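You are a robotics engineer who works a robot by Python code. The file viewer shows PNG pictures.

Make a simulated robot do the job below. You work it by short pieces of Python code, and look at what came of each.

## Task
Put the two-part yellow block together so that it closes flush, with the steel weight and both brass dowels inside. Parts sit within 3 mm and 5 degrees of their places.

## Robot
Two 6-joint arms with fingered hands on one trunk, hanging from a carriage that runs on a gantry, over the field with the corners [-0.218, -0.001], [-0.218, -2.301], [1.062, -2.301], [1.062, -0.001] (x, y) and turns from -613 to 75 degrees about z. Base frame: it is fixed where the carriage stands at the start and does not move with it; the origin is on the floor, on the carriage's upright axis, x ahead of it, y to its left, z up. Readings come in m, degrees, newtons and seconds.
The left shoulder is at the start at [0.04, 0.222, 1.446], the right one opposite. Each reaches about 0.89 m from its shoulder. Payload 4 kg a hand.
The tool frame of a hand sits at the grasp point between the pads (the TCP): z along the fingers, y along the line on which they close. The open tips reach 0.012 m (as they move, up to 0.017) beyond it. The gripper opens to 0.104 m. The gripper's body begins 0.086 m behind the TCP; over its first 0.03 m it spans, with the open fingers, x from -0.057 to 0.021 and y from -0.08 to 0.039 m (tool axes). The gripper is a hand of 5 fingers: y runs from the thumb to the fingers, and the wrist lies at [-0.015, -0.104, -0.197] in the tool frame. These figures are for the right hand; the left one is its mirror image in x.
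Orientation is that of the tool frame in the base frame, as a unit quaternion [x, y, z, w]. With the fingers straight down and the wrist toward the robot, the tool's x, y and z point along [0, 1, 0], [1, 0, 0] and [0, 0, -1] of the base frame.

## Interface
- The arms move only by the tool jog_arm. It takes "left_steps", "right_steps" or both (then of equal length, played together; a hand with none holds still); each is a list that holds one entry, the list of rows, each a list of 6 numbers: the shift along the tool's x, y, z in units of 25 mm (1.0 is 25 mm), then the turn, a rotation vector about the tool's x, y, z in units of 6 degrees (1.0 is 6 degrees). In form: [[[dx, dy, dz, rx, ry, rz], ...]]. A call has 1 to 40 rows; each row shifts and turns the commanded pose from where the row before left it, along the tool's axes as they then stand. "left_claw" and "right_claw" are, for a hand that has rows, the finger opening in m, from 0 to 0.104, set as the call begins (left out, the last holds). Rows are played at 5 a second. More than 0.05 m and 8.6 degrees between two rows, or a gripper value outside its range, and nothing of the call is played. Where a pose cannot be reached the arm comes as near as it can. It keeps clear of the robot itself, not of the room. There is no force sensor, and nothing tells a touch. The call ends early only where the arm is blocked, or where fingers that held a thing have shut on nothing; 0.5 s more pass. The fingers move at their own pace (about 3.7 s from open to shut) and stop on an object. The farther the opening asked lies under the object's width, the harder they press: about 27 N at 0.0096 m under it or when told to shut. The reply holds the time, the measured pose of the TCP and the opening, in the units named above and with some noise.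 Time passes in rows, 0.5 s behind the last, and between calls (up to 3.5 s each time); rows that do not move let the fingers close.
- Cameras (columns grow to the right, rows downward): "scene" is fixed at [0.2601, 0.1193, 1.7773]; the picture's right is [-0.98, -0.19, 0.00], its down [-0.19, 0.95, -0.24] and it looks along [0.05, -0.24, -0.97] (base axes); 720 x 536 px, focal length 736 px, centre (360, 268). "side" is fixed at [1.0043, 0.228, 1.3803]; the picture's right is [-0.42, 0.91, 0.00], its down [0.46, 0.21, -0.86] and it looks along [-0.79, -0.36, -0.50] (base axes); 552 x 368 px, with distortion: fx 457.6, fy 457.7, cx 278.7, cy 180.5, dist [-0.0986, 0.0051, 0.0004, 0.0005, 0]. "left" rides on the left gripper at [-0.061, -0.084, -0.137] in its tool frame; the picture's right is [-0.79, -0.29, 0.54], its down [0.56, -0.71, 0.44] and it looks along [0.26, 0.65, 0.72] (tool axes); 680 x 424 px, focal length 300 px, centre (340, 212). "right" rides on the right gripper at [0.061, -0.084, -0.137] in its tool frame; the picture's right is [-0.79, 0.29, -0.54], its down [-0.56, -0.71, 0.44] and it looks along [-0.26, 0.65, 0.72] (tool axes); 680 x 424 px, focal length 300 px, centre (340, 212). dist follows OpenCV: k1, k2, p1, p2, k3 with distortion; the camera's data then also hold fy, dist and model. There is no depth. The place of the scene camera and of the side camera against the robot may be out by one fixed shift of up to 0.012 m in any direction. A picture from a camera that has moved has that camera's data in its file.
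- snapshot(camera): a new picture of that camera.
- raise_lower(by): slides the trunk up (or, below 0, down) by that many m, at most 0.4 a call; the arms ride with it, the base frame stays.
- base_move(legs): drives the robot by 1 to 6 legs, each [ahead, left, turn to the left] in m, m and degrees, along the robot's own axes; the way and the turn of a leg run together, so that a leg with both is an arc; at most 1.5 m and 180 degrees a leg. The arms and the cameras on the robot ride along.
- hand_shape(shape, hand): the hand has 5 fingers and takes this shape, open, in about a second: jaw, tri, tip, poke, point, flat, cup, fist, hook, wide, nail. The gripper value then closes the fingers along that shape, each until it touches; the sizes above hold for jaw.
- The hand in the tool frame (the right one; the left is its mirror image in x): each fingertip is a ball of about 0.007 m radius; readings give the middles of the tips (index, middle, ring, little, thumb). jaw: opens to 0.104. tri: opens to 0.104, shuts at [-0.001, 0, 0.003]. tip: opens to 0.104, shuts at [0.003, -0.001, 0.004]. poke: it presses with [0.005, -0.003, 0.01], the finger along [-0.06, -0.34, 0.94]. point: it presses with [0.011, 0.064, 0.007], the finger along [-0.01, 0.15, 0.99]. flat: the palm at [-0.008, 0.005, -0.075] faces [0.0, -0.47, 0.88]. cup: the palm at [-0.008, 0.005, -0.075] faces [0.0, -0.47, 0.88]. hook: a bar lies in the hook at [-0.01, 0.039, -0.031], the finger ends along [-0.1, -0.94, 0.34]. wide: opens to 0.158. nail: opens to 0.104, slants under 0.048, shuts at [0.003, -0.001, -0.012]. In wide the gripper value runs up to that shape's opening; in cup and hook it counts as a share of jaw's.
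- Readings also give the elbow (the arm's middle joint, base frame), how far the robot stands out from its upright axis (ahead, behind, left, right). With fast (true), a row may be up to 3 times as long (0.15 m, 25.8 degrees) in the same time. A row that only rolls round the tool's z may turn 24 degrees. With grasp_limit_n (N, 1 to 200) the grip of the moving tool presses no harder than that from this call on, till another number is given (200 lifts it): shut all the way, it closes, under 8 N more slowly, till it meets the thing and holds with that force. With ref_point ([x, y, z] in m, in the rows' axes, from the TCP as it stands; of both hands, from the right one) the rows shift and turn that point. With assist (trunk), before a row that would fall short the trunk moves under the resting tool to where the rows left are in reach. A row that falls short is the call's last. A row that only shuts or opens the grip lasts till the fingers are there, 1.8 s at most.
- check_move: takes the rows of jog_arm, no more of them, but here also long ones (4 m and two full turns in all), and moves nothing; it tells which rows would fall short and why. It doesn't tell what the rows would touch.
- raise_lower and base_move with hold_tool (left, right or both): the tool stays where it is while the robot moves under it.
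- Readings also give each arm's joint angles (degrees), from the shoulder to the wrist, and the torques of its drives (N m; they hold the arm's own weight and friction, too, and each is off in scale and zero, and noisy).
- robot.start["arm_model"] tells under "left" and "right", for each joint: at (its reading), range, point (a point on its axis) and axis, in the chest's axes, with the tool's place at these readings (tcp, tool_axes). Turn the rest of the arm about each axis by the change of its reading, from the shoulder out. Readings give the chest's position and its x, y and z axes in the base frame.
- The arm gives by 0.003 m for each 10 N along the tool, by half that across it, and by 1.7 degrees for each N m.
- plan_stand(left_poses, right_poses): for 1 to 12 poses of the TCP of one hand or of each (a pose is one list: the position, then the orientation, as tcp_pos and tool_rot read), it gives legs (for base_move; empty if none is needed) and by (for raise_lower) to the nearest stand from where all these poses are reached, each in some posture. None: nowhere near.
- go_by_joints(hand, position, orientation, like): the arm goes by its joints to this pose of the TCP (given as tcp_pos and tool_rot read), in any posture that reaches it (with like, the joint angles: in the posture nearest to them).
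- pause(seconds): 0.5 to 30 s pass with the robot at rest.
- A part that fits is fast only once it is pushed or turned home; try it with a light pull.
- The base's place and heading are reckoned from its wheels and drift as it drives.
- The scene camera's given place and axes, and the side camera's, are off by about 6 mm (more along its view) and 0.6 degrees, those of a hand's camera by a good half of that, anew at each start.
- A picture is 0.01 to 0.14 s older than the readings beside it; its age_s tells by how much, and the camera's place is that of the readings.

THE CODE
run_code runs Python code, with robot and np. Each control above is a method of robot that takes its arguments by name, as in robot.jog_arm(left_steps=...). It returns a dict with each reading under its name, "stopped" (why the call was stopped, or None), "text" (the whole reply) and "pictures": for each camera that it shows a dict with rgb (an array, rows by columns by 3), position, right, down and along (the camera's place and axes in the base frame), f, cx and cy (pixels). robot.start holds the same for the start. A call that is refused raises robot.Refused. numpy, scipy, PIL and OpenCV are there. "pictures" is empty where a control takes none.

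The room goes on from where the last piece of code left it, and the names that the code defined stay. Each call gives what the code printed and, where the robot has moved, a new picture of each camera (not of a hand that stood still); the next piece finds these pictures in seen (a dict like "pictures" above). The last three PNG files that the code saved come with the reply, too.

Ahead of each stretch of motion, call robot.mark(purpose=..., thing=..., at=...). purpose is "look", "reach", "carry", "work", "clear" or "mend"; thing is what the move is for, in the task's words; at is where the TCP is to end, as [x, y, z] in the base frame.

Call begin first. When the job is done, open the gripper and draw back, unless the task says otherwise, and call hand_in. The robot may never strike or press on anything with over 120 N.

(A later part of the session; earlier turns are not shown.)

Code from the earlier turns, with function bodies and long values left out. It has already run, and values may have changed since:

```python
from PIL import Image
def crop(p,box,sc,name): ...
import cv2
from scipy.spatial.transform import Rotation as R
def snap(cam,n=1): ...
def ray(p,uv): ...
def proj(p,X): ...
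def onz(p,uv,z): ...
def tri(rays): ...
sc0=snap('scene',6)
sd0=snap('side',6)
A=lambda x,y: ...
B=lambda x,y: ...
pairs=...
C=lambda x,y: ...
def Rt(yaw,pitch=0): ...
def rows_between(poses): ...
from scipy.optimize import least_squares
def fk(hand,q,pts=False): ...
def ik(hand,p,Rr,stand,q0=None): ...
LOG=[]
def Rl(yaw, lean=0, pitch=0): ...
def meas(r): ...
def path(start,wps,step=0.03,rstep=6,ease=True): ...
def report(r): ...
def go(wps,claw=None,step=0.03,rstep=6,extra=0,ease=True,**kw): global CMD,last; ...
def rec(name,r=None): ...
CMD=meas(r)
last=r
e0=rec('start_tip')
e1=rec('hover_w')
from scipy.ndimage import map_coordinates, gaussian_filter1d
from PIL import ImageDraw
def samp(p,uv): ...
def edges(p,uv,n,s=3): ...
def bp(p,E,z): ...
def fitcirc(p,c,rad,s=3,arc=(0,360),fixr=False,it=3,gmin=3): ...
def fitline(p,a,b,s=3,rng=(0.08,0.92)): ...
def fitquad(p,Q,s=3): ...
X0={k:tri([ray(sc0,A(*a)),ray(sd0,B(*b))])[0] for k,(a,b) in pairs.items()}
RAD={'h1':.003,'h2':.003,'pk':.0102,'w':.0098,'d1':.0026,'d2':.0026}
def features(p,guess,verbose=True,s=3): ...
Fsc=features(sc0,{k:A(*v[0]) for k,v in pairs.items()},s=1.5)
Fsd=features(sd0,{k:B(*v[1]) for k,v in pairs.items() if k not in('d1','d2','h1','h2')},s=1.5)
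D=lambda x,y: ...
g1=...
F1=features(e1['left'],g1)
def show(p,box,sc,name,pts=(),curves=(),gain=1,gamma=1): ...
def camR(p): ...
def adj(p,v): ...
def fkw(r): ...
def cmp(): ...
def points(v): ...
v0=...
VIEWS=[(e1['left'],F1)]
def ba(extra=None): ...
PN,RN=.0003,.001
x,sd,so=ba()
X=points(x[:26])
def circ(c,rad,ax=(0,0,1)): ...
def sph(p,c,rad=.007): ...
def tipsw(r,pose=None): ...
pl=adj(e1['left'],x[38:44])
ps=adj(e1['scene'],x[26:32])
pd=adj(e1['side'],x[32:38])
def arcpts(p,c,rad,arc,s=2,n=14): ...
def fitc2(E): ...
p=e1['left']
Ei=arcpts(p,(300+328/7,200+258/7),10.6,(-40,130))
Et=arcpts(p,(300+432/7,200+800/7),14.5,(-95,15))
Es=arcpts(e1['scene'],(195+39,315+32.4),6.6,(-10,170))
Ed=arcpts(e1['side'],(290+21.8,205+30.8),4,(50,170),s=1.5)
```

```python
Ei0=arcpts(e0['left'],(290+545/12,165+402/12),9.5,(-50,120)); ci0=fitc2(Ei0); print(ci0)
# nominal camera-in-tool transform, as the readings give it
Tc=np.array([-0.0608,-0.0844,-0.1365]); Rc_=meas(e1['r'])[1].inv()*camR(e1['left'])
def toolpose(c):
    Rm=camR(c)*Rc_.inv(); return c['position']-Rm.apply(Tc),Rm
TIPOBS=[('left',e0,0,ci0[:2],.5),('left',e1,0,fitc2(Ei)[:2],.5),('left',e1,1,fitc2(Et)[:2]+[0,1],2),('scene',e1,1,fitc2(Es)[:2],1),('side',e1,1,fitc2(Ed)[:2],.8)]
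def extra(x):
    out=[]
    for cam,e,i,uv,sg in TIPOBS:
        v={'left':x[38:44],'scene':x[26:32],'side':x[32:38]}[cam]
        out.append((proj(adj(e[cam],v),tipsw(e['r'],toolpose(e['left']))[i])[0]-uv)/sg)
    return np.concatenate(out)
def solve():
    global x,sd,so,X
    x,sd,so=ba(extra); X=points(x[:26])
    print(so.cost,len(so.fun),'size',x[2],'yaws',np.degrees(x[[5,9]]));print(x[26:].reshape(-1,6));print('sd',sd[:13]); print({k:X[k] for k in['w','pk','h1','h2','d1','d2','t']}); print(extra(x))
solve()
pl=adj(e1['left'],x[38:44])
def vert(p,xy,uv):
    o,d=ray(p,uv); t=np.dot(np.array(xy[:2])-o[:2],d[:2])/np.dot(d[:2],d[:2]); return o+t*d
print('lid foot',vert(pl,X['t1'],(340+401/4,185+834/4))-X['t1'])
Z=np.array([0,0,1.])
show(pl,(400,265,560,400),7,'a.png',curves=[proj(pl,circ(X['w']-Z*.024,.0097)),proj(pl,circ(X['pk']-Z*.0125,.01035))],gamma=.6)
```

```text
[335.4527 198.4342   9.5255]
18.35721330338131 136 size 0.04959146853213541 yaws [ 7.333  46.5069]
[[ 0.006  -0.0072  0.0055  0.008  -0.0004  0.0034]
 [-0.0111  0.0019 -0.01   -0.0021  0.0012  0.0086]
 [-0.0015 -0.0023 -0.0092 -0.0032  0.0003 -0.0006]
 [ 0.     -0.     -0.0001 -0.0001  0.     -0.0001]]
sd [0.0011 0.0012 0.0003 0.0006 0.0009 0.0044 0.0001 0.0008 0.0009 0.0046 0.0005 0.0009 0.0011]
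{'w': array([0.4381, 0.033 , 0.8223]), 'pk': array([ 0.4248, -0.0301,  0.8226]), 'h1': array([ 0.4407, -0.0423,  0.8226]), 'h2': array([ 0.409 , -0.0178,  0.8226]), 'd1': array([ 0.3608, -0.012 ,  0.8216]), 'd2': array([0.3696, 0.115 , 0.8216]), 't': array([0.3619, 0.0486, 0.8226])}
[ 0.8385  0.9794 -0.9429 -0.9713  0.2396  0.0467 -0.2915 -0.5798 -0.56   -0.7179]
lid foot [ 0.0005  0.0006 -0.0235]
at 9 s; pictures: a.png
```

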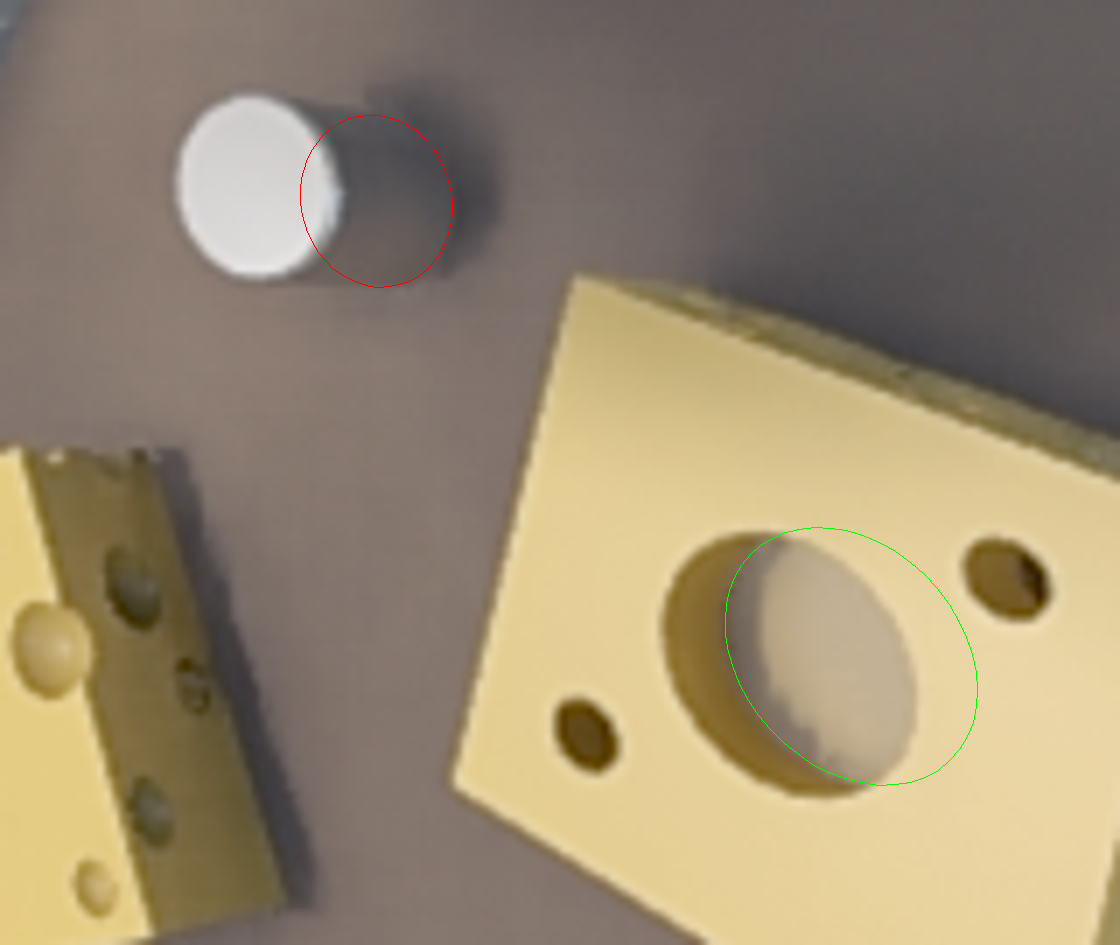

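```python
def pinch(ti,tt,az,lean=20,ri=.0066,rt=.0074):
    ti=np.array(ti);tt=np.array(tt);a=(ti-tt)/np.linalg.norm(ti-tt)
    c=(ti+tt)/2+a*(rt-ri)/2
    d=Z-a*a[2]; d/=np.linalg.norm(d); d=R.from_rotvec(-a*np.radians(lean)).apply(d)
    aw=np.array([np.cos(np.radians(az)),np.sin(np.radians(az)),0])
    M=np.stack([aw,-Z,np.cross(aw,-Z)],1)@np.stack([a,d,np.cross(a,d)],1).T
    return R.from_matrix(M),c
Rw,cw=pinch([-.0068,.0153,.0038],[.0001,-.0178,.0034],52)
print(cw,Rw.inv().apply(-Z),np.degrees((Rw*CMD[1].inv()).as_rotvec()))
def offs(e):
    p,Rm=toolpose(e['left']); return p-e['cmd'][0],Rm*e['cmd'][1].inv()
dp,dR=offs(e1); print(dp)
gw=X['w']-Z*.0045-Rw.apply(cw); print(gw)
robot.mark(purpose='reach',thing='steel weight',at=[float(v) for v in gw])
go([(gw+Z*.02-dp,Rw)],step=.02)
e2=rec('above_w'); cmp()
pl=adj(e2['left'],x[38:44])
show(pl,(300,150,620,424),3,'a.png',proj(pl,np.array(list(X.values()))))
```

```text
[-0.0034 -0.0009  0.0036] [-0.3326 -0.0807  0.9396] [ 3.7744 -2.7278  4.8372]
[-0.0019 -0.0004 -0.0007]
[0.4365 0.0344 0.8224]
t 10.4 stopped None tcp [0.4375 0.0349 0.8419] err mm [-0.92  0.19 -1.19] rot err [-0.25  0.17 -0.01] open 0.0367
 tips [[-0.0078, 0.0238, 0.0036], [0.0091, -0.0036, -0.0473], [0.025, -0.0073, -0.0546], [0.0413, -0.009, -0.0627], [0.0001, -0.0267, 0.0033]] q [-3.9, 4.8, 0.0, 76.4, -41.4, -53.0, 49.1] tau [6.7, 1.72, 0.19, 6.44, -1.29, 0.26, -0.08] chest [0.275, -0.5278, 1.4473]
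start_tip
    cmd [ -61.6  -85.7 -136.9] [ -35.06  -47.41 -140.8 ]
    read [ -61.6  -85.7 -136.9] [ -35.06  -47.41 -140.8 ]
    fk [ -61.8  -84.7 -136.9] [ -35.06  -47.42 -140.78]
hover_w
    cmd [ -59.2  -86.6 -135. ] [ -34.8   -47.9  -140.63]
    read [ -60.2  -84.1 -136.2] [ -34.92  -47.42 -140.78]
    fk [ -60.3  -84.3 -136. ] [ -35.12  -47.46 -140.76]
above_w
    cmd [ -60.9  -85.4 -135.6] [ -34.92  -47.09 -140.65]
    read [ -61.5  -85.6 -136.6] [ -35.04  -47.44 -140.69]
    fk [ -61.5  -84.9 -136. ] [ -35.06  -47.48 -140.84]
at 10 s; pictures: scene, left, side, a.png
```

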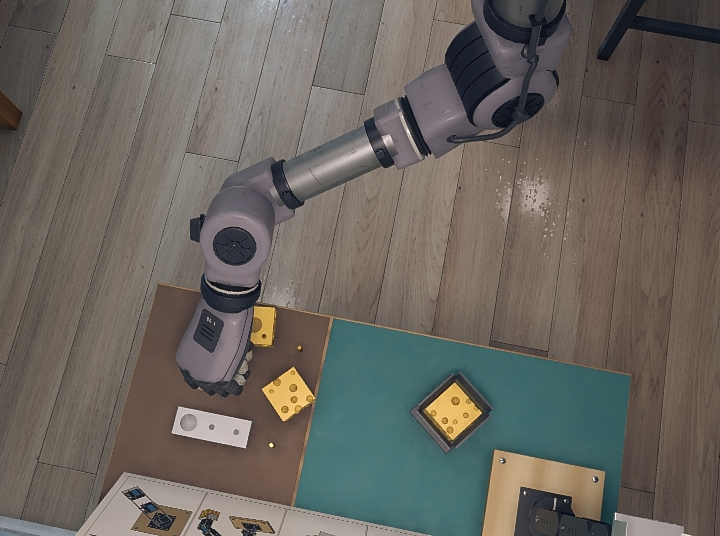

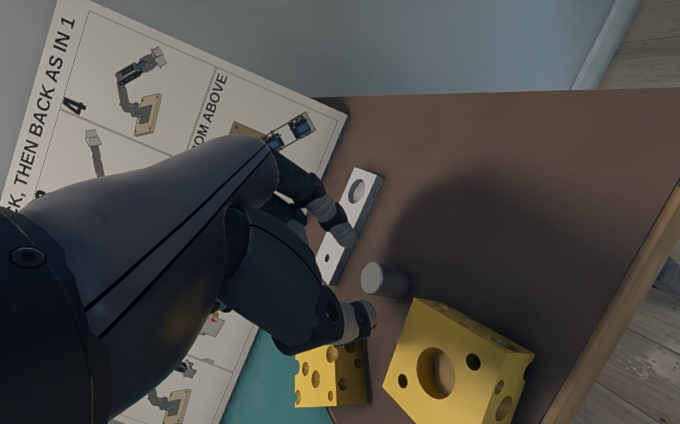

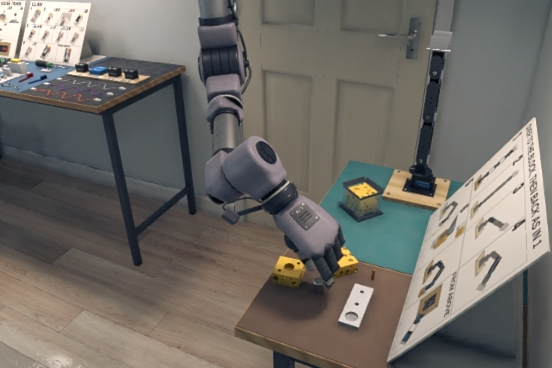

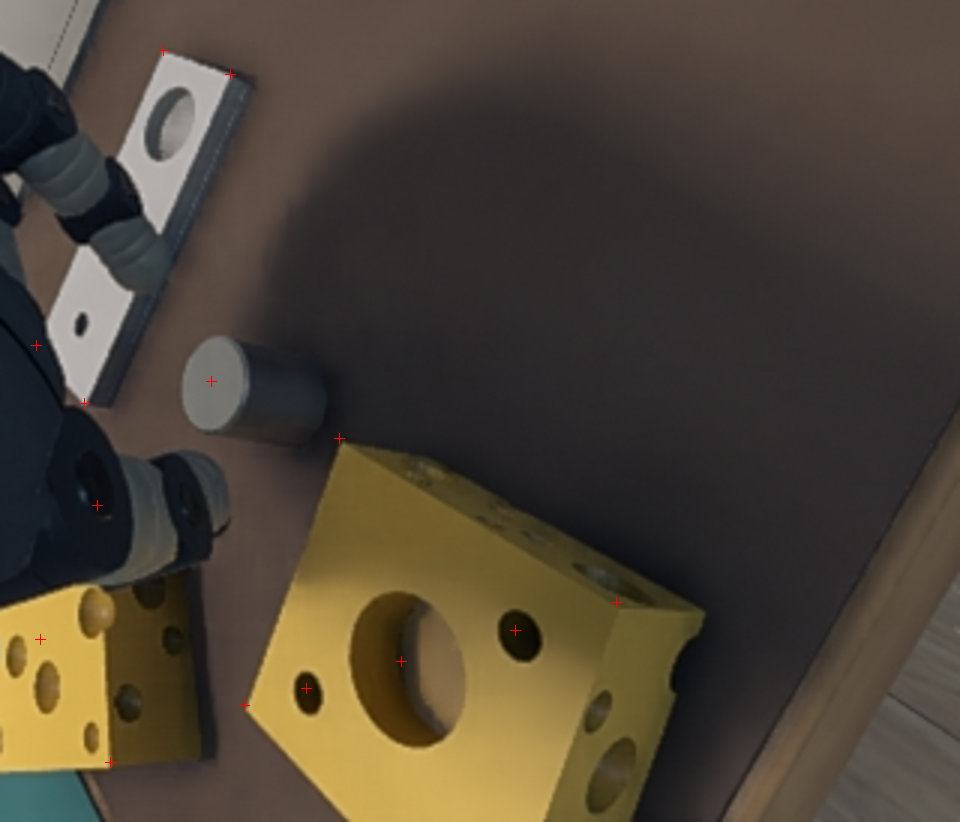

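```python
Tc=np.array([-0.0611,-0.0850,-0.1364]); Rc_=R.from_rotvec(np.radians([-35.04,-47.44,-140.77]))
def camfrom(e,pose):
    q=dict(e['left']); q['position']=pose[0]+pose[1].apply(Tc); q['right'],q['down'],q['along']=(pose[1]*Rc_).as_matrix().T; return q
def guess(p,ks,d=(0,0)): return {k:proj(p,X[k])[0]+d for k in ks}
X0=X; RAD.update(h1=.00305,h2=.00305,pk=.0103,w=.0095)
F1=features(adj(e1['left'],x[38:44]),F1)
F2=features(pl,guess(pl,['b1','b2','b3','b4','h1','h2','pk','w'],(1,1.3)),s=2.5)
e1['F']=F1;e2['F']=F2
SRC={'cam':lambda e:toolpose(e['left']),'read':lambda e:meas(e['r']),'fk':lambda e:fkw(e['r'])}
for nm,s in SRC.items():
    print('==',nm); VIEWS=[(camfrom(e,s(e)),e['F']) for e in LOG if 'F' in e]; solve()
show(pl,(340,240,560,424),5,'a.png',F2.values(),gamma=.7)
```

```text
h1 [ 0.4407 -0.0423  0.8226] dia 6.2 res 0.045
h2 [ 0.409  -0.0177  0.8226] dia 6.03 res 0.053
pk [ 0.4249 -0.0301  0.8226] dia 20.61 res 0.056
w [0.4381 0.0331 0.8223] dia 19.11 res 0.075
h1 [ 0.4405 -0.0431  0.8226] dia 6.35 res 0.037
h2 [ 0.4085 -0.0185  0.8226] dia 6.16 res 0.045
pk [ 0.4246 -0.0308  0.8226] dia 20.71 res 0.042
w [0.4381 0.0325 0.8223] dia 19.35 res 0.171
== cam
23.021176109281413 158 size 0.04946786299041946 yaws [ 7.3363 46.4936]
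[[ 0.0048 -0.0062  0.0072  0.0086  0.0004  0.0035]
 [-0.0107  0.0025 -0.0086 -0.0018  0.0012  0.009 ]
 [-0.0016 -0.0027 -0.0081 -0.0035  0.0002 -0.0003]
 [ 0.0001  0.0001 -0.0005 -0.0003  0.0005  0.0002]
 [-0.     -0.0001  0.0003  0.0002 -0.0004 -0.0002]]
sd [0.0008 0.0009 0.0003 0.0005 0.0008 0.0042 0.0001 0.0007 0.0009 0.0045 0.0004 0.0008 0.0008]
{'w': array([0.4384, 0.0333, 0.8224]), 'pk': array([ 0.425 , -0.0297,  0.8227]), 'h1': array([ 0.4409, -0.0419,  0.8227]), 'h2': array([ 0.4091, -0.0174,  0.8227]), 'd1': array([ 0.3611, -0.0117,  0.8217]), 'd2': array([0.3699, 0.1151, 0.8217]), 't': array([0.3623, 0.0488, 0.8227])}
[ 0.7926  0.8252 -0.9986 -0.8564  0.2202  0.2535 -0.3174 -0.466  -0.4457 -0.7184]
== read
22.56968760262997 158 size 0.04950524062247632 yaws [ 7.3263 46.4735]
[[ 0.0052 -0.0061  0.0056  0.0089  0.0003  0.004 ]
 [-0.0114  0.0014 -0.0094 -0.0029  0.0017  0.0085]
 [-0.0015 -0.0024 -0.0083 -0.0023 -0.0004  0.0002]
 [-0.0003  0.0001  0.0001  0.     -0.0003  0.0001]
 [ 0.0003 -0.0001 -0.0002 -0.0001  0.0002 -0.0002]]
sd [0.0008 0.0009 0.0002 0.0005 0.0008 0.0042 0.0001 0.0007 0.0009 0.0045 0.0004 0.0008 0.0008]
{'w': array([0.4383, 0.0332, 0.8223]), 'pk': array([ 0.4249, -0.0299,  0.8227]), 'h1': array([ 0.4408, -0.0421,  0.8227]), 'h2': array([ 0.409 , -0.0176,  0.8227]), 'd1': array([ 0.3609, -0.0118,  0.8217]), 'd2': array([0.3698, 0.1152, 0.8217]), 't': array([0.3621, 0.0489, 0.8227])}
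[ 0.8783  0.8491 -0.9192 -0.9923  0.2412  0.1463 -0.3751 -0.4171 -0.3625 -0.5652]
== fk
23.340974183388603 158 size 0.0493359666242623 yaws [ 7.2658 46.4406]
[[ 0.0044 -0.0052  0.009   0.0097  0.0006  0.0045]
 [-0.0114  0.0022 -0.0067 -0.0022  0.0018  0.0094]
 [-0.0013 -0.0024 -0.0076 -0.0027 -0.0014  0.0003]
 [-0.0003  0.0003 -0.0001 -0.0002 -0.0002  0.0007]
 [ 0.0003 -0.0003  0.      0.0001  0.0001 -0.0007]]
sd [0.0009 0.0009 0.0003 0.0005 0.0008 0.0042 0.0001 0.0007 0.0009 0.0045 0.0004 0.0008 0.0009]
{'w': array([0.4384, 0.0329, 0.8226]), 'pk': array([ 0.425 , -0.0299,  0.823 ]), 'h1': array([ 0.4408, -0.0422,  0.823 ]), 'h2': array([ 0.4092, -0.0177,  0.823 ]), 'd1': array([ 0.3613, -0.0119,  0.822 ]), 'd2': array([0.3702, 0.1145, 0.822 ]), 't': array([0.3625, 0.0485, 0.823 ])}
[ 0.8395  0.6669 -0.9397 -0.8816  0.2446  0.3651 -0.3181 -0.239  -0.1939 -0.6064]
at 10 s; pictures: a.png
```

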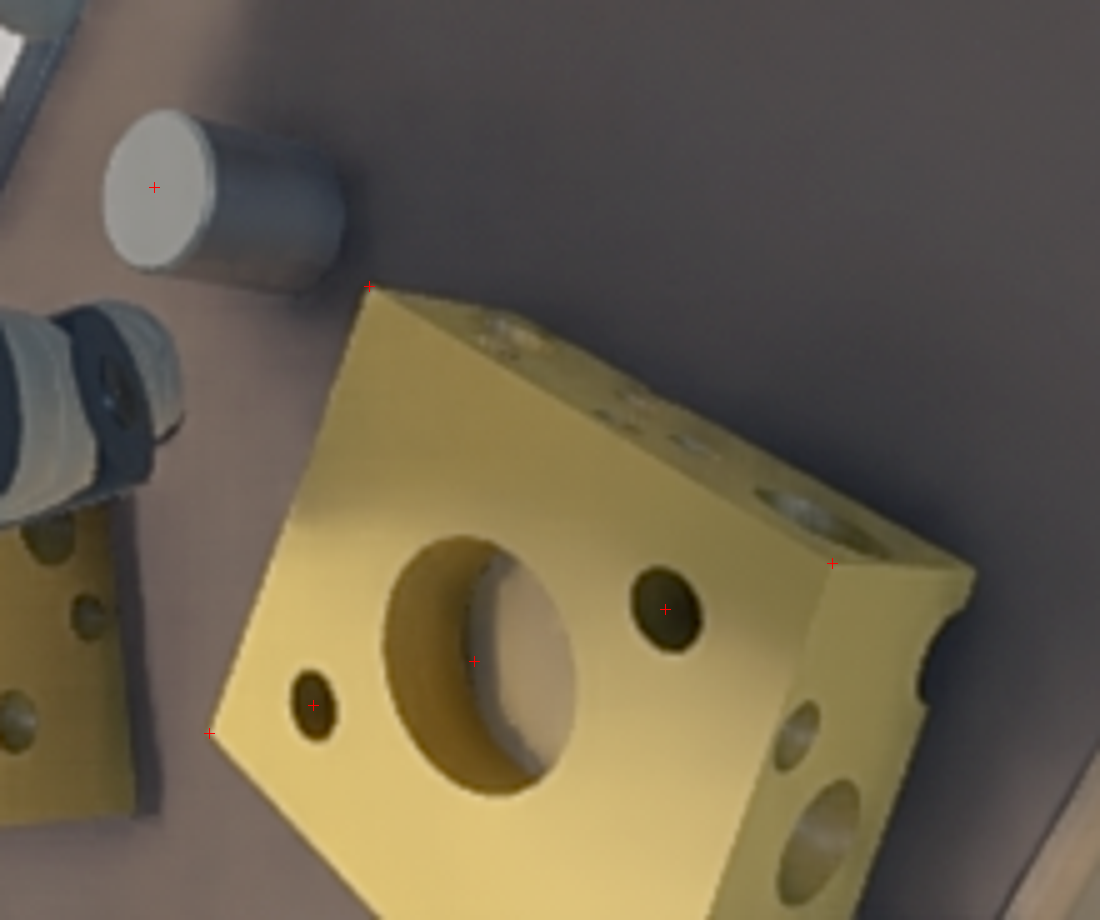

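```python
def avgpose(e):
    P=[s(e) for s in SRC.values()]
    return np.mean([p[0] for p in P],0),R.concatenate([p[1] for p in P]).mean()
def resolve():
    global VIEWS
    es=[e for e in LOG if 'F' in e]
    VIEWS=[(camfrom(e,avgpose(e)),e['F']) for e in es]; solve()
    for i,e in enumerate(es): setcam(e,adj(VIEWS[i][0],x[38:44]+x[44+6*i:50+6*i]))
def setcam(e,c):
    e['cam']=c; Rn=camR(c)*R.from_rotvec(x[41:44]).inv(); Rm=Rn*Rc_.inv()
    e['pose']=(c['position']-Rn.apply(x[38:41])-Rm.apply(Tc),Rm)
PN=.0004
resolve()
def tocmd(e,p,Rr):
    dp=e['pose'][0]-e['cmd'][0]; return np.array(p)-dp,Rr
print(e2['pose'][0]-e2['cmd'][0])
gw=X['w']-Z*.0045-Rw.apply(cw)
go([tocmd(e2,gw,Rw)],step=.008,claw=0.030)
e3=rec('at_w')
pl=adj(camfrom(e3,avgpose(e3)),x[38:44])
show(pl,(300,210,540,424),5,'a.png',proj(pl,np.array(list(X.values()))),curves=[sph(pl,t) for t in tipsw(last,avgpose(e3))],gamma=.7)
```

```text
21.25842372934643 158 size 0.049474022572980975 yaws [ 7.31   46.4693]
[[ 0.0049 -0.0062  0.0067  0.0087  0.0004  0.004 ]
 [-0.0112  0.002  -0.0088 -0.0023  0.0016  0.009 ]
 [-0.0015 -0.0025 -0.008  -0.0027 -0.0005 -0.0001]
 [-0.0002  0.0002 -0.0002 -0.0001  0.      0.0002]
 [ 0.0002 -0.0002  0.     -0.     -0.0001 -0.0003]]
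sd [0.0009 0.001  0.0003 0.0006 0.0008 0.0042 0.0001 0.0007 0.0009 0.0045 0.0005 0.0008 0.0009]
{'w': array([0.4383, 0.0332, 0.8223]), 'pk': array([ 0.425 , -0.0298,  0.8227]), 'h1': array([ 0.4408, -0.0421,  0.8227]), 'h2': array([ 0.4091, -0.0176,  0.8227]), 'd1': array([ 0.361 , -0.0117,  0.8217]), 'd2': array([0.3699, 0.115 , 0.8217]), 't': array([0.3622, 0.0488, 0.8227])}
[ 0.8499  0.7964 -0.9478 -0.9061  0.2325  0.2491 -0.3564 -0.4001 -0.3749 -0.6549]
[-0.0006 -0.0003 -0.0012]
t 11.6 stopped None tcp [0.4365 0.0342 0.8226] err mm [-0.91 -0.67 -1.01] rot err [-0.37  0.2  -0.1 ] open 0.0303
 tips [[-0.0069, 0.0207, 0.0039], [0.0091, -0.0036, -0.0473], [0.025, -0.0073, -0.0546], [0.042, -0.0108, -0.0618], [-0.0007, -0.0227, 0.003]] q [-3.1, 4.8, 0.0, 71.5, -43.5, -49.9, 52.5] tau [7.57, 1.97, -0.31, 6.03, -1.32, 0.29, 0.04] chest [0.275, -0.5278, 1.4473]
at 12 s; pictures: scene, left, side, a.png
```

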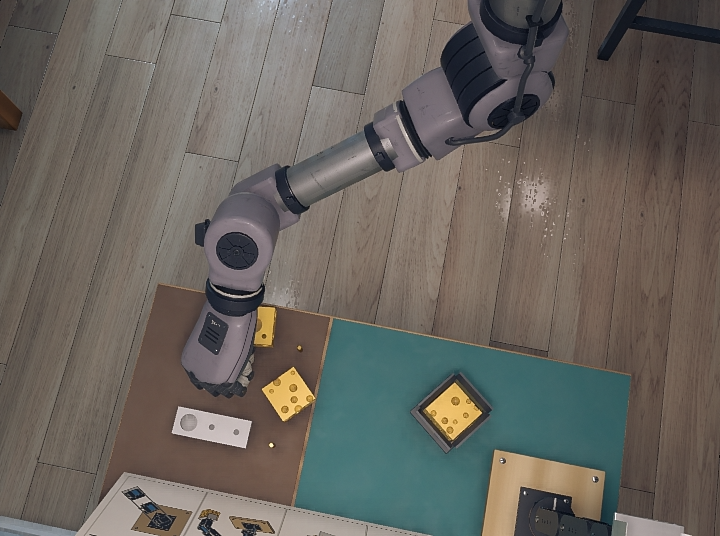

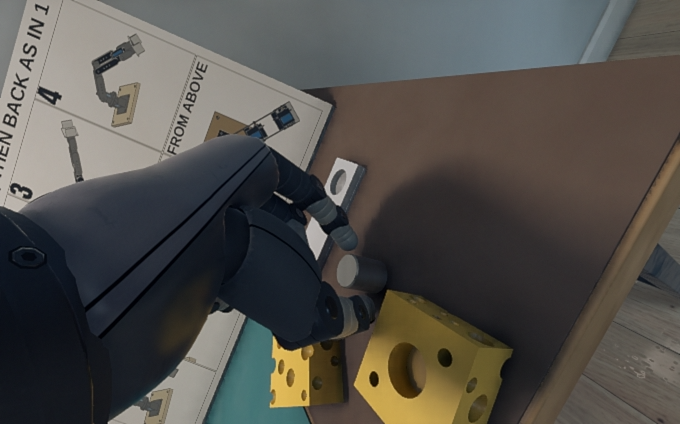

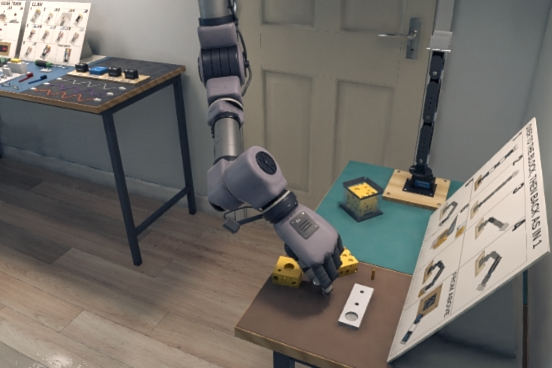

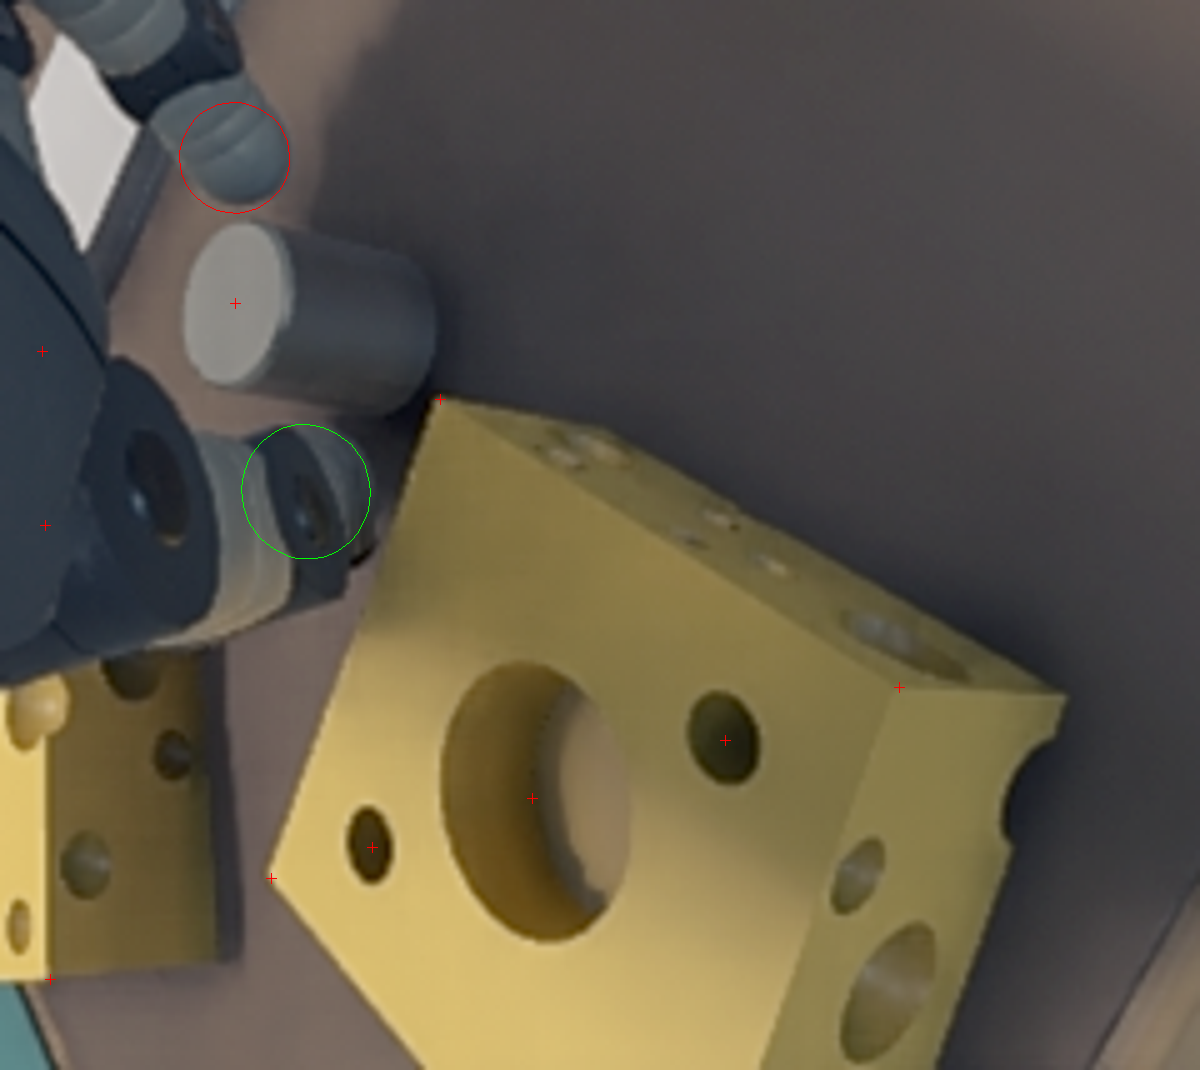

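```python
X0=X
e3['F']=features(pl,guess(pl,['b1','b2','b3','b4','h1','h2','pk','w']),s=2); e3['F'].pop('b2')
resolve()
print('weight in tool',e3['pose'][1].inv().apply(X['w']-Z*.0045-e3['pose'][0]),cw)
go([],claw=0.0,extra=1,grasp_limit_n=7.5)
e4=rec('grip_w')
pl=adj(camfrom(e4,avgpose(e4)),x[38:44])
show(e3['cam'],(315,220,415,330),9,'a.png',curves=[proj(e3['cam'],circ(X['w']-Z*h,.0096)) for h in(0,.0235)],gamma=.6)
show(pl,(315,220,415,330),9,'b.png',curves=[sph(pl,t) for t in tipsw(last,avgpose(e4))]+[proj(e3['cam'],circ(X['w']-Z*h,.0096)) for h in(0,.0235)],gamma=.6)
```

```text
h1 [ 0.4408 -0.0418  0.8227] dia 6.38 res 0.037
h2 [ 0.4089 -0.0171  0.8227] dia 6.21 res 0.039
pk [ 0.4249 -0.0295  0.8227] dia 20.74 res 0.047
w [0.4381 0.0339 0.8223] dia 18.84 res 0.077
22.823923366318223 178 size 0.04942756411325005 yaws [ 7.3165 46.4722]
[[ 0.0053 -0.0062  0.0075  0.0086 -0.0002  0.0041]
 [-0.0112  0.0019 -0.0081 -0.0025  0.0016  0.0088]
 [-0.0015 -0.0024 -0.008  -0.0025 -0.0004 -0.0003]
 [-0.0003  0.0002 -0.0001 -0.0001 -0.0001  0.0002]
 [ 0.0002 -0.0002  0.0001 -0.     -0.0003 -0.0004]
 [ 0.0001  0.0001 -0.      0.      0.0004  0.0001]]
sd [0.0008 0.0009 0.0002 0.0005 0.0008 0.0041 0.0001 0.0006 0.0009 0.0045 0.0004 0.0008 0.0008]
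{'w': array([0.4384, 0.0332, 0.8226]), 'pk': array([ 0.425 , -0.0297,  0.8229]), 'h1': array([ 0.4409, -0.042 ,  0.8229]), 'h2': array([ 0.4091, -0.0175,  0.8229]), 'd1': array([ 0.3612, -0.0117,  0.8219]), 'd2': array([0.37  , 0.115 , 0.8219]), 't': array([0.3623, 0.0488, 0.8229])}
[ 0.8573  0.7847 -0.9446 -0.9094  0.2316  0.2567 -0.3358 -0.3942 -0.37   -0.6253]
weight in tool [-0.0032 -0.0001  0.0037] [-0.0034 -0.0009  0.0036]
t 13.1 stopped None tcp [0.4365 0.0342 0.8226] err mm [-0.91 -0.67 -1.01] rot err [-0.37  0.2  -0.1 ] open 0.0155
 tips [[-0.0077, 0.0157, 0.0038], [0.0099, -0.0043, -0.053], [0.0256, -0.0068, -0.0598], [0.0419, -0.0104, -0.0654], [0.0012, -0.0142, 0.0027]] q [-3.1, 4.8, 0.0, 71.6, -43.5, -49.9, 52.5] tau [7.32, 2.13, -0.37, 6.35, -1.22, 0.14, -0.03] chest [0.275, -0.5278, 1.4473]
at 13 s; pictures: scene, left, side, a.png, b.png
```

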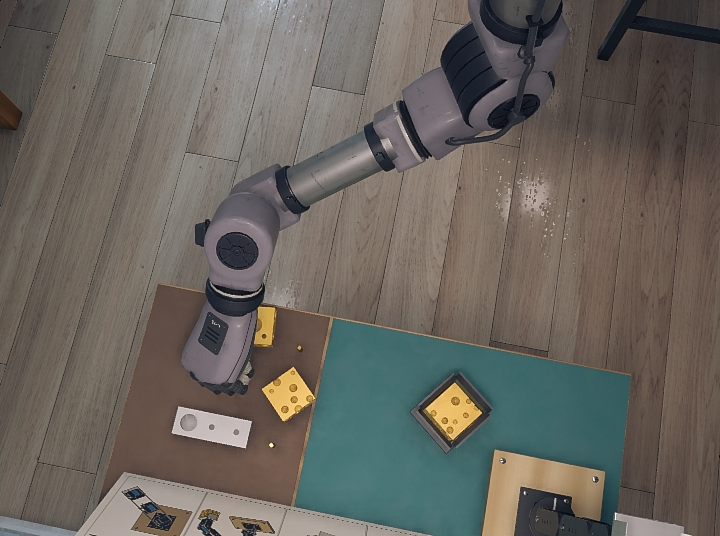

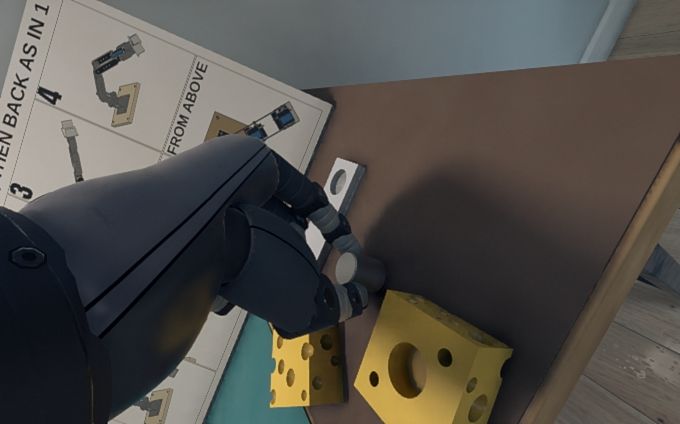

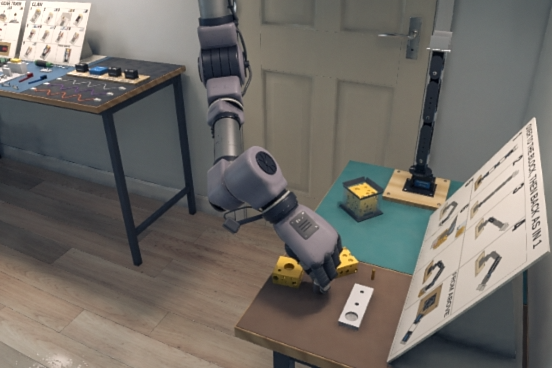

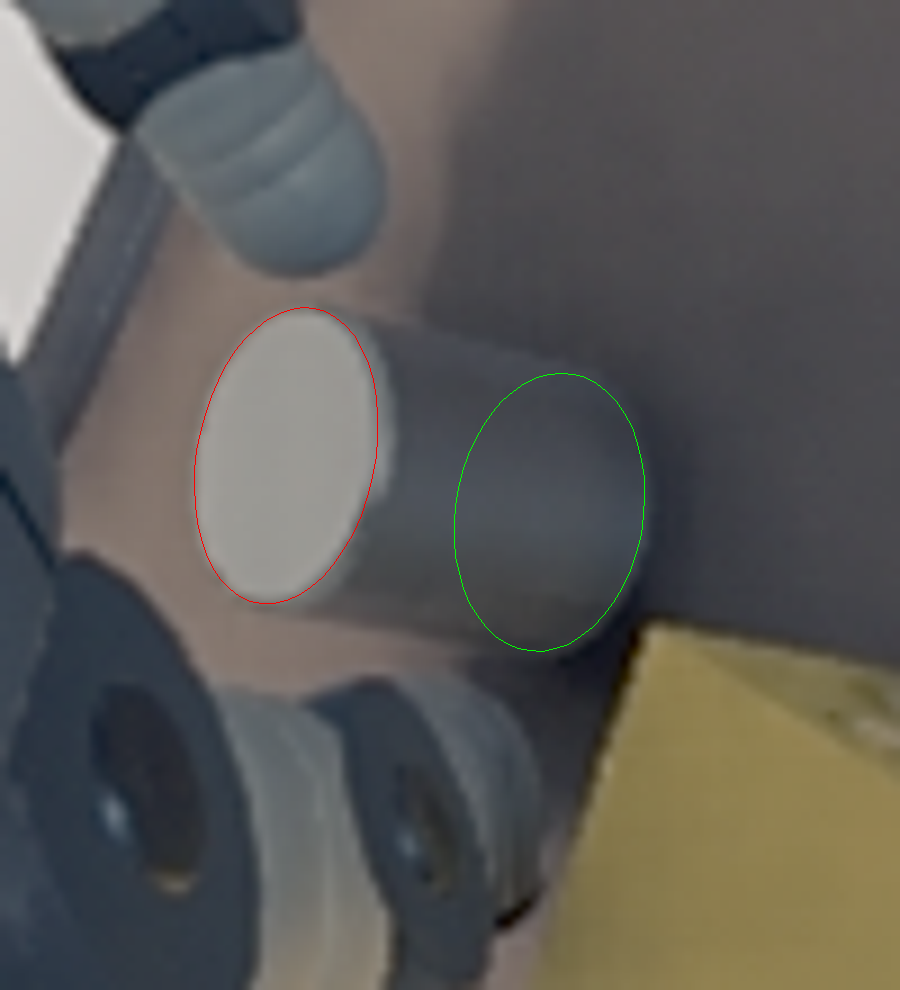

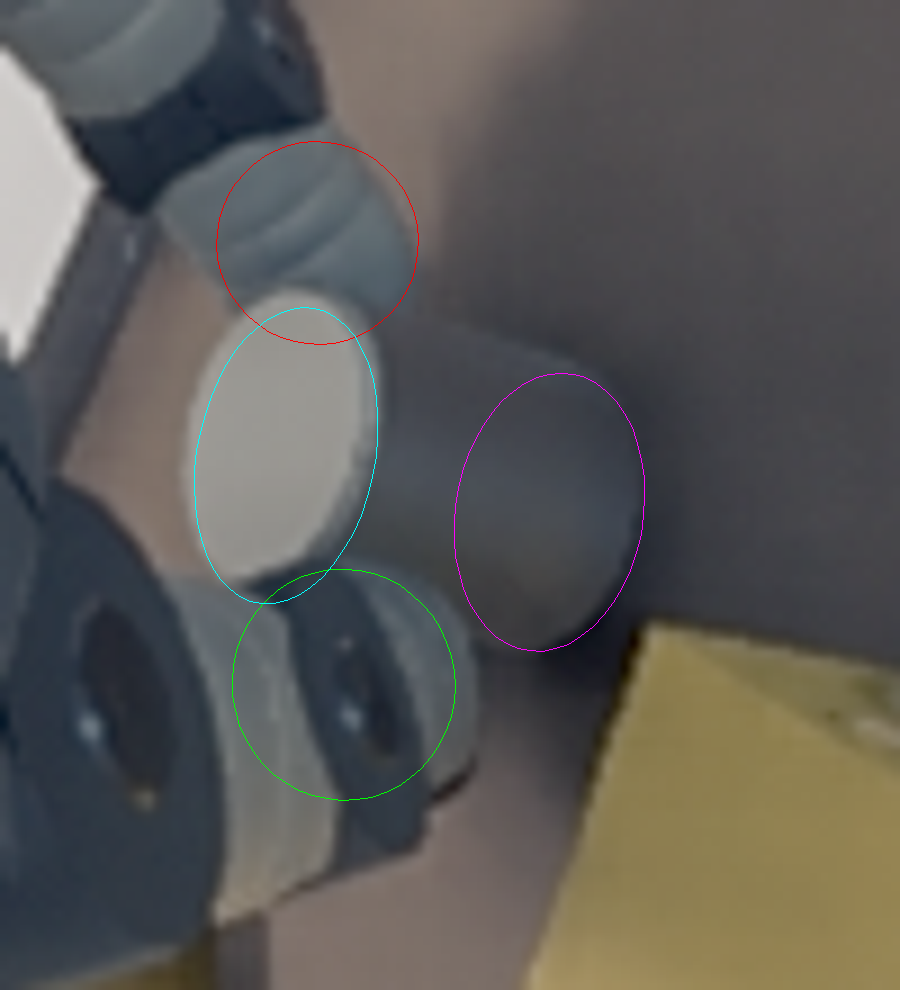

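```python
e4['F']=features(pl,guess(pl,['b1','b2','b3','b4','h1','h2','pk']),s=2,verbose=False); e4['F'].pop('b2'); resolve()
c4,r4,_=fitcirc(e4['cam'],X['w']+[.0007,.001,0],.0094,s=2); print(c4,r4)
wt=e4['pose'][1].inv().apply(c4-e4['pose'][0]); print('top in tool',wt)
def rounded(P,rad=0.012):
    P=[np.array(p,float) for p in P]; out=[]
    for a,b,c in zip(P[:-2],P[1:-1],P[2:]):
        r1=min(rad,np.linalg.norm(b-a)*.5);r2=min(rad,np.linalg.norm(c-b)*.5)
        p0=b+(a-b)/np.linalg.norm(a-b)*r1;p2=b+(c-b)/np.linalg.norm(c-b)*r2
        out+=[(1-t)**2*p0+2*t*(1-t)*b+t*t*p2 for t in np.linspace(0,1,5)]
    return out+[P[-1]]
p0=CMD[0]; d=X['pk']-c4+Z*(.024+.005); p1=p0+d
robot.mark(purpose='carry',thing='steel weight',at=[float(v) for v in p1-Z*.016])
go([(p,Rw) for p in rounded([p0,p0+Z*.04,np.r_[p1[:2],p0[2]+.04],p1])],step=.013)
e5=rec('w_over')
pl=adj(camfrom(e5,avgpose(e5)),x[38:44])
show(pl,(315,210,445,350),7,'a.png',proj(pl,np.array(list(X.values()))),curves=[proj(e4['cam'],circ(c4-Z*h,.0096)) for h in(0,.0235)],gamma=.6)
```

```text
24.71517151513745 196 size 0.04938562267980873 yaws [ 7.3001 46.4616]
[[ 0.0052 -0.0058  0.0081  0.0089 -0.0003  0.0043]
 [-0.0113  0.0019 -0.0076 -0.0025  0.0018  0.0089]
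 [-0.0015 -0.0024 -0.0079 -0.0026 -0.0006 -0.    ]
 [-0.0003  0.0001 -0.0001  0.     -0.0001  0.0002]
 [ 0.0001 -0.0003  0.0001  0.0001 -0.0003 -0.0003]
 [ 0.      0.     -0.      0.0001  0.0003  0.0002]
 [ 0.0001  0.0002 -0.     -0.0003  0.0001 -0.0001]]
sd [0.0007 0.0008 0.0002 0.0005 0.0008 0.0041 0.0001 0.0006 0.0009 0.0045 0.0004 0.0008 0.0007]
{'w': array([0.4385, 0.0332, 0.8228]), 'pk': array([ 0.4251, -0.0297,  0.823 ]), 'h1': array([ 0.4409, -0.042 ,  0.823 ]), 'h2': array([ 0.4092, -0.0174,  0.823 ]), 'd1': array([ 0.3613, -0.0116,  0.822 ]), 'd2': array([0.3702, 0.1149, 0.822 ]), 't': array([0.3625, 0.0488, 0.823 ])}
[ 0.8557  0.7631 -0.931  -0.9157  0.2429  0.2673 -0.2708 -0.4062 -0.3571 -0.6024]
[0.4388 0.0353 0.8228] 0.009392090184338633
top in tool [-0.0012  0.0023 -0.0002]
t 15.8 stopped None tcp [ 0.4239 -0.0309  0.852 ] err mm [ 0.24 -0.74 -0.89] rot err [-0.37  0.2  -0.1 ] open 0.0162
 tips [[-0.0069, 0.0143, 0.0043], [0.0098, -0.0034, -0.0581], [0.0267, -0.0048, -0.0663], [0.0429, -0.007, -0.0712], [-0.0011, -0.0153, 0.0027]] q [-11.8, -1.8, 0.0, 86.2, -47.5, -55.1, 48.5] tau [4.54, -0.39, -0.28, 6.69, -1.34, 0.16, -0.05] chest [0.275, -0.5278, 1.4473]
at 16 s; pictures: scene, left, side, a.png
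```

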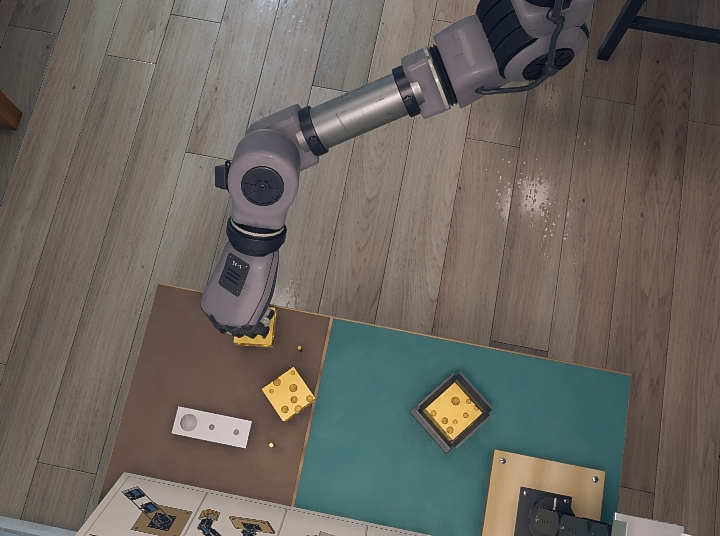

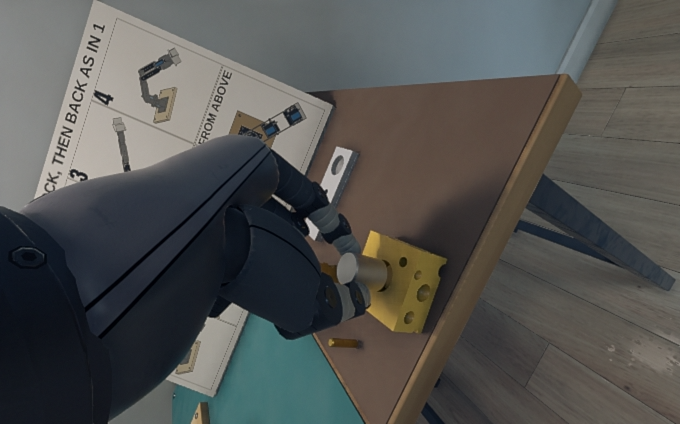

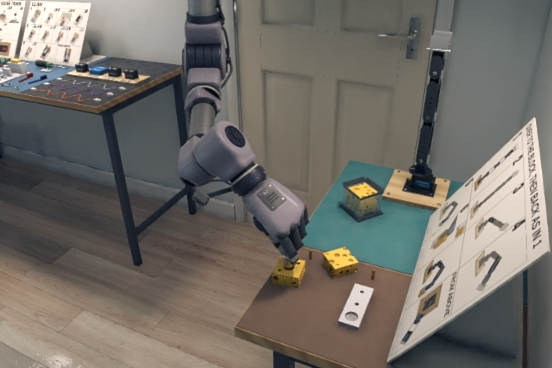

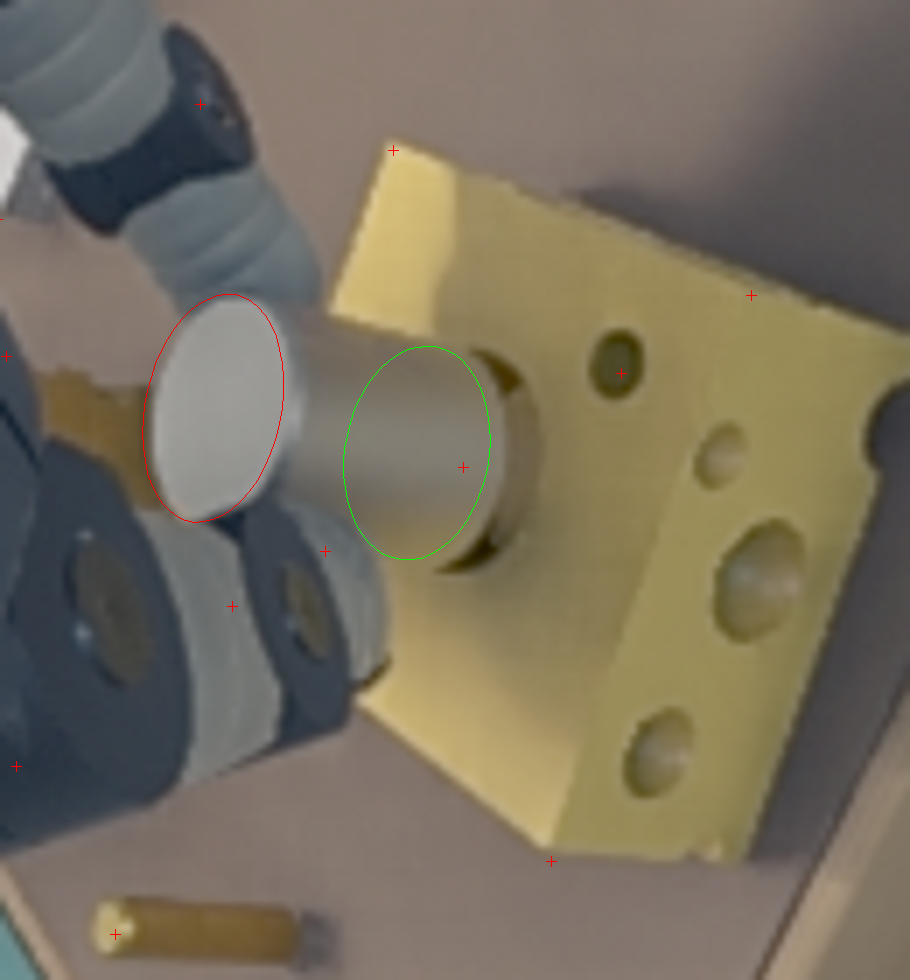

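```python
def seg(a,b,n=20,rng=(.05,.95)):
    t=np.linspace(*rng,n)[:,None]; return a+t*(b-a),np.tile(b-a,(n,1))
def ring(c,rad,ax,cam,arc=(0,360),n=32):
    # angle 0 = toward the camera
    ax=ax/np.linalg.norm(ax);u=cam['position']-c;u=u-ax*(u@ax);u/=np.linalg.norm(u);v=np.cross(ax,u)
    a=np.radians(np.linspace(*arc,n))[:,None]
    return c+rad*(np.cos(a)*u+np.sin(a)*v),-np.sin(a)*u+np.cos(a)*v
def cylsil(top,ax,L,rad,cam,n=16,rng=(.1,.92)):
    u=cam['position']-top;u=u-ax*(u@ax);D_=np.linalg.norm(u);u/=D_;v=np.cross(ax,u);ca=rad/D_;sa=np.sqrt(1-ca*ca)
    return [seg(top+rad*(ca*u+s*sa*v),top-ax*L+rad*(ca*u+s*sa*v),n,rng) for s in(1,-1)]
def inpoly(uv,polys):
    m=np.zeros(len(uv),bool)
    for P in polys:
        P=np.array(P,np.float32); m|=np.array([cv2.pointPolygonTest(P,(float(u),float(v)),False)>=0 for u,v in uv])
    return m
def efit(p,model,v0,sig,mask=(),s=(3,2,1.5),gmin=1.5,prior=None,es=.5):
    v=np.array(v0,float); v0=v.copy(); sig=np.array(sig,float)
    cat=lambda v:[np.concatenate(z) for z in zip(*model(v))]
    for ss in s:
        P,Tn=cat(v); uv=proj(p,P); t=proj(p,P+1e-5*Tn/np.linalg.norm(Tn,axis=1)[:,None])-uv; t/=np.linalg.norm(t,axis=1)[:,None]; n=t[:,::-1]*[1,-1]
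        E,g,ok=edges(p,uv,n,ss); ok&=(g>gmin)&~inpoly(uv,mask)
        def f(v):
            r_=np.sum((proj(p,cat(v)[0])-E)*n,1)[ok]/es
            r_=np.sign(r_)*np.sqrt(np.log1p((r_/.7)**2))*.7
            return np.r_[r_,(v-v0)/sig,prior(v) if prior else []]
        so=least_squares(f,v,x_scale=sig,diff_step=None); v=so.x
    sd=np.sqrt(np.diag(np.linalg.inv(so.jac.T@so.jac)))
    return v,sd,E[ok],np.median(abs(so.fun[:ok.sum()]))*es,[proj(p,m[0]) for m in model(v)]
HB=.0245
def basemodel(cam,holes=('h1','h2'),pk=(-90,90),sides=(0,1,2,3)):
    def m(v):
        Rz=R.from_euler('z',v[3]); Y={k:X['pk']+v[:3]+Rz.apply(X[k]-X['pk']) for k in['b1','b2','b3','b4','h1','h2','pk']}
        out=[seg(Y['b%d'%(i+1)],Y['b%d'%((i+1)%4+1)]) for i in sides]
        out+=[seg(Y['b2'],Y['b2']-Z*HB,10,(.1,.7)),seg(Y['b1'],Y['b1']-Z*HB,10,(.1,.9))]
        out+=[ring(Y[k],.0031,Z,cam,n=16) for k in holes]
        if pk: out.append(ring(Y['pk'],.01035,Z,cam,pk,20))
        return out
    return m
G=lambda pts:[(315+a/7,210+b/7) for a,b in pts]
thumb=G([(0,380),(150,505),(300,490),(380,545),(405,640),(385,720),(0,880)])
wmask=G([(140,280),(300,285),(470,335),(510,420),(490,520),(420,580),(140,540)])
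vb,sb,Eb,rb,cb=efit(pl,basemodel(pl,('h1',),(-70,70)),[0,0,0,0],[.001,.001,.0005,.003],[thumb,wmask]); print(vb*1000,sb*1000,rb)
def axis(v): a=np.array([v[0],v[1],1.]); return a/np.linalg.norm(a)
def wmodel(cam):
    def m(v):
        a=axis(v[3:5]); return cylsil(v[:3],a,v[6],v[5],cam)+[ring(v[:3],v[7],a,cam,(110,250),16),ring(v[:3]-a*v[6],v[5],a,cam,(-75,75),20)]
    return m
v3,s3,E3,r3,c3=efit(e3['cam'],wmodel(e3['cam']),np.r_[X['w'],0,0,.01,.023,.0094],[.001,.001,.0001,1e-4,1e-4,.001,.001,.0001]); print('standing',v3,s3,r3)
P5=avgpose(e5); top=P5[0]+P5[1].apply(wt)
vw,sw,Ew,rw,cw_=efit(pl,wmodel(pl),np.r_[top,0,0,v3[5:]],[.002,.002,.0004,.03,.03,.0002,.0003,.0001],[thumb]); print('held',vw,sw,rw)
print('bottom - pocket',(vw[:3]-axis(vw[3:5])*.024-X['pk']-vb[:3])*1000,'tilt',np.degrees(vw[3:5]))
show(pl,(315,210,445,350),7,'a.png',np.r_[Eb,Ew],curves=cb+cw_,gamma=.6)
show(e3['cam'],(315,220,415,330),9,'b.png',E3,curves=c3,gamma=.6)
pd=adj(e5['side'],x[32:38]); show(pd,(265,245,315,295),16,'c.png',curves=[proj(pd,circ(vw[:3]-vb[:3]-axis(vw[3:5])*h,.01)) for h in(0,.024)]+[proj(pd,circ(X['pk'],.01035))])
```

```text
[0.5923 0.5572 0.37   0.0179] [0.0989 0.2148 0.2379 2.2486] 0.09683991308892831
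standing [ 0.4385  0.0333  0.8228 -0.     -0.      0.0101  0.0236  0.0094] [0.0001 0.0002 0.0001 0.0001 0.0001 0.0001 0.0002 0.0001] 0.10471410608457343
held [ 0.4258 -0.0303  0.8526 -0.0024  0.0144  0.0101  0.0237  0.0094] [0.0003 0.0006 0.0004 0.0162 0.0243 0.0001 0.0002 0.0001] 0.11202994065547528
bottom - pocket [ 0.1618 -1.5482  5.2078] tilt [-0.1353  0.8237]
at 16 s; pictures: a.png, b.png, c.png
```

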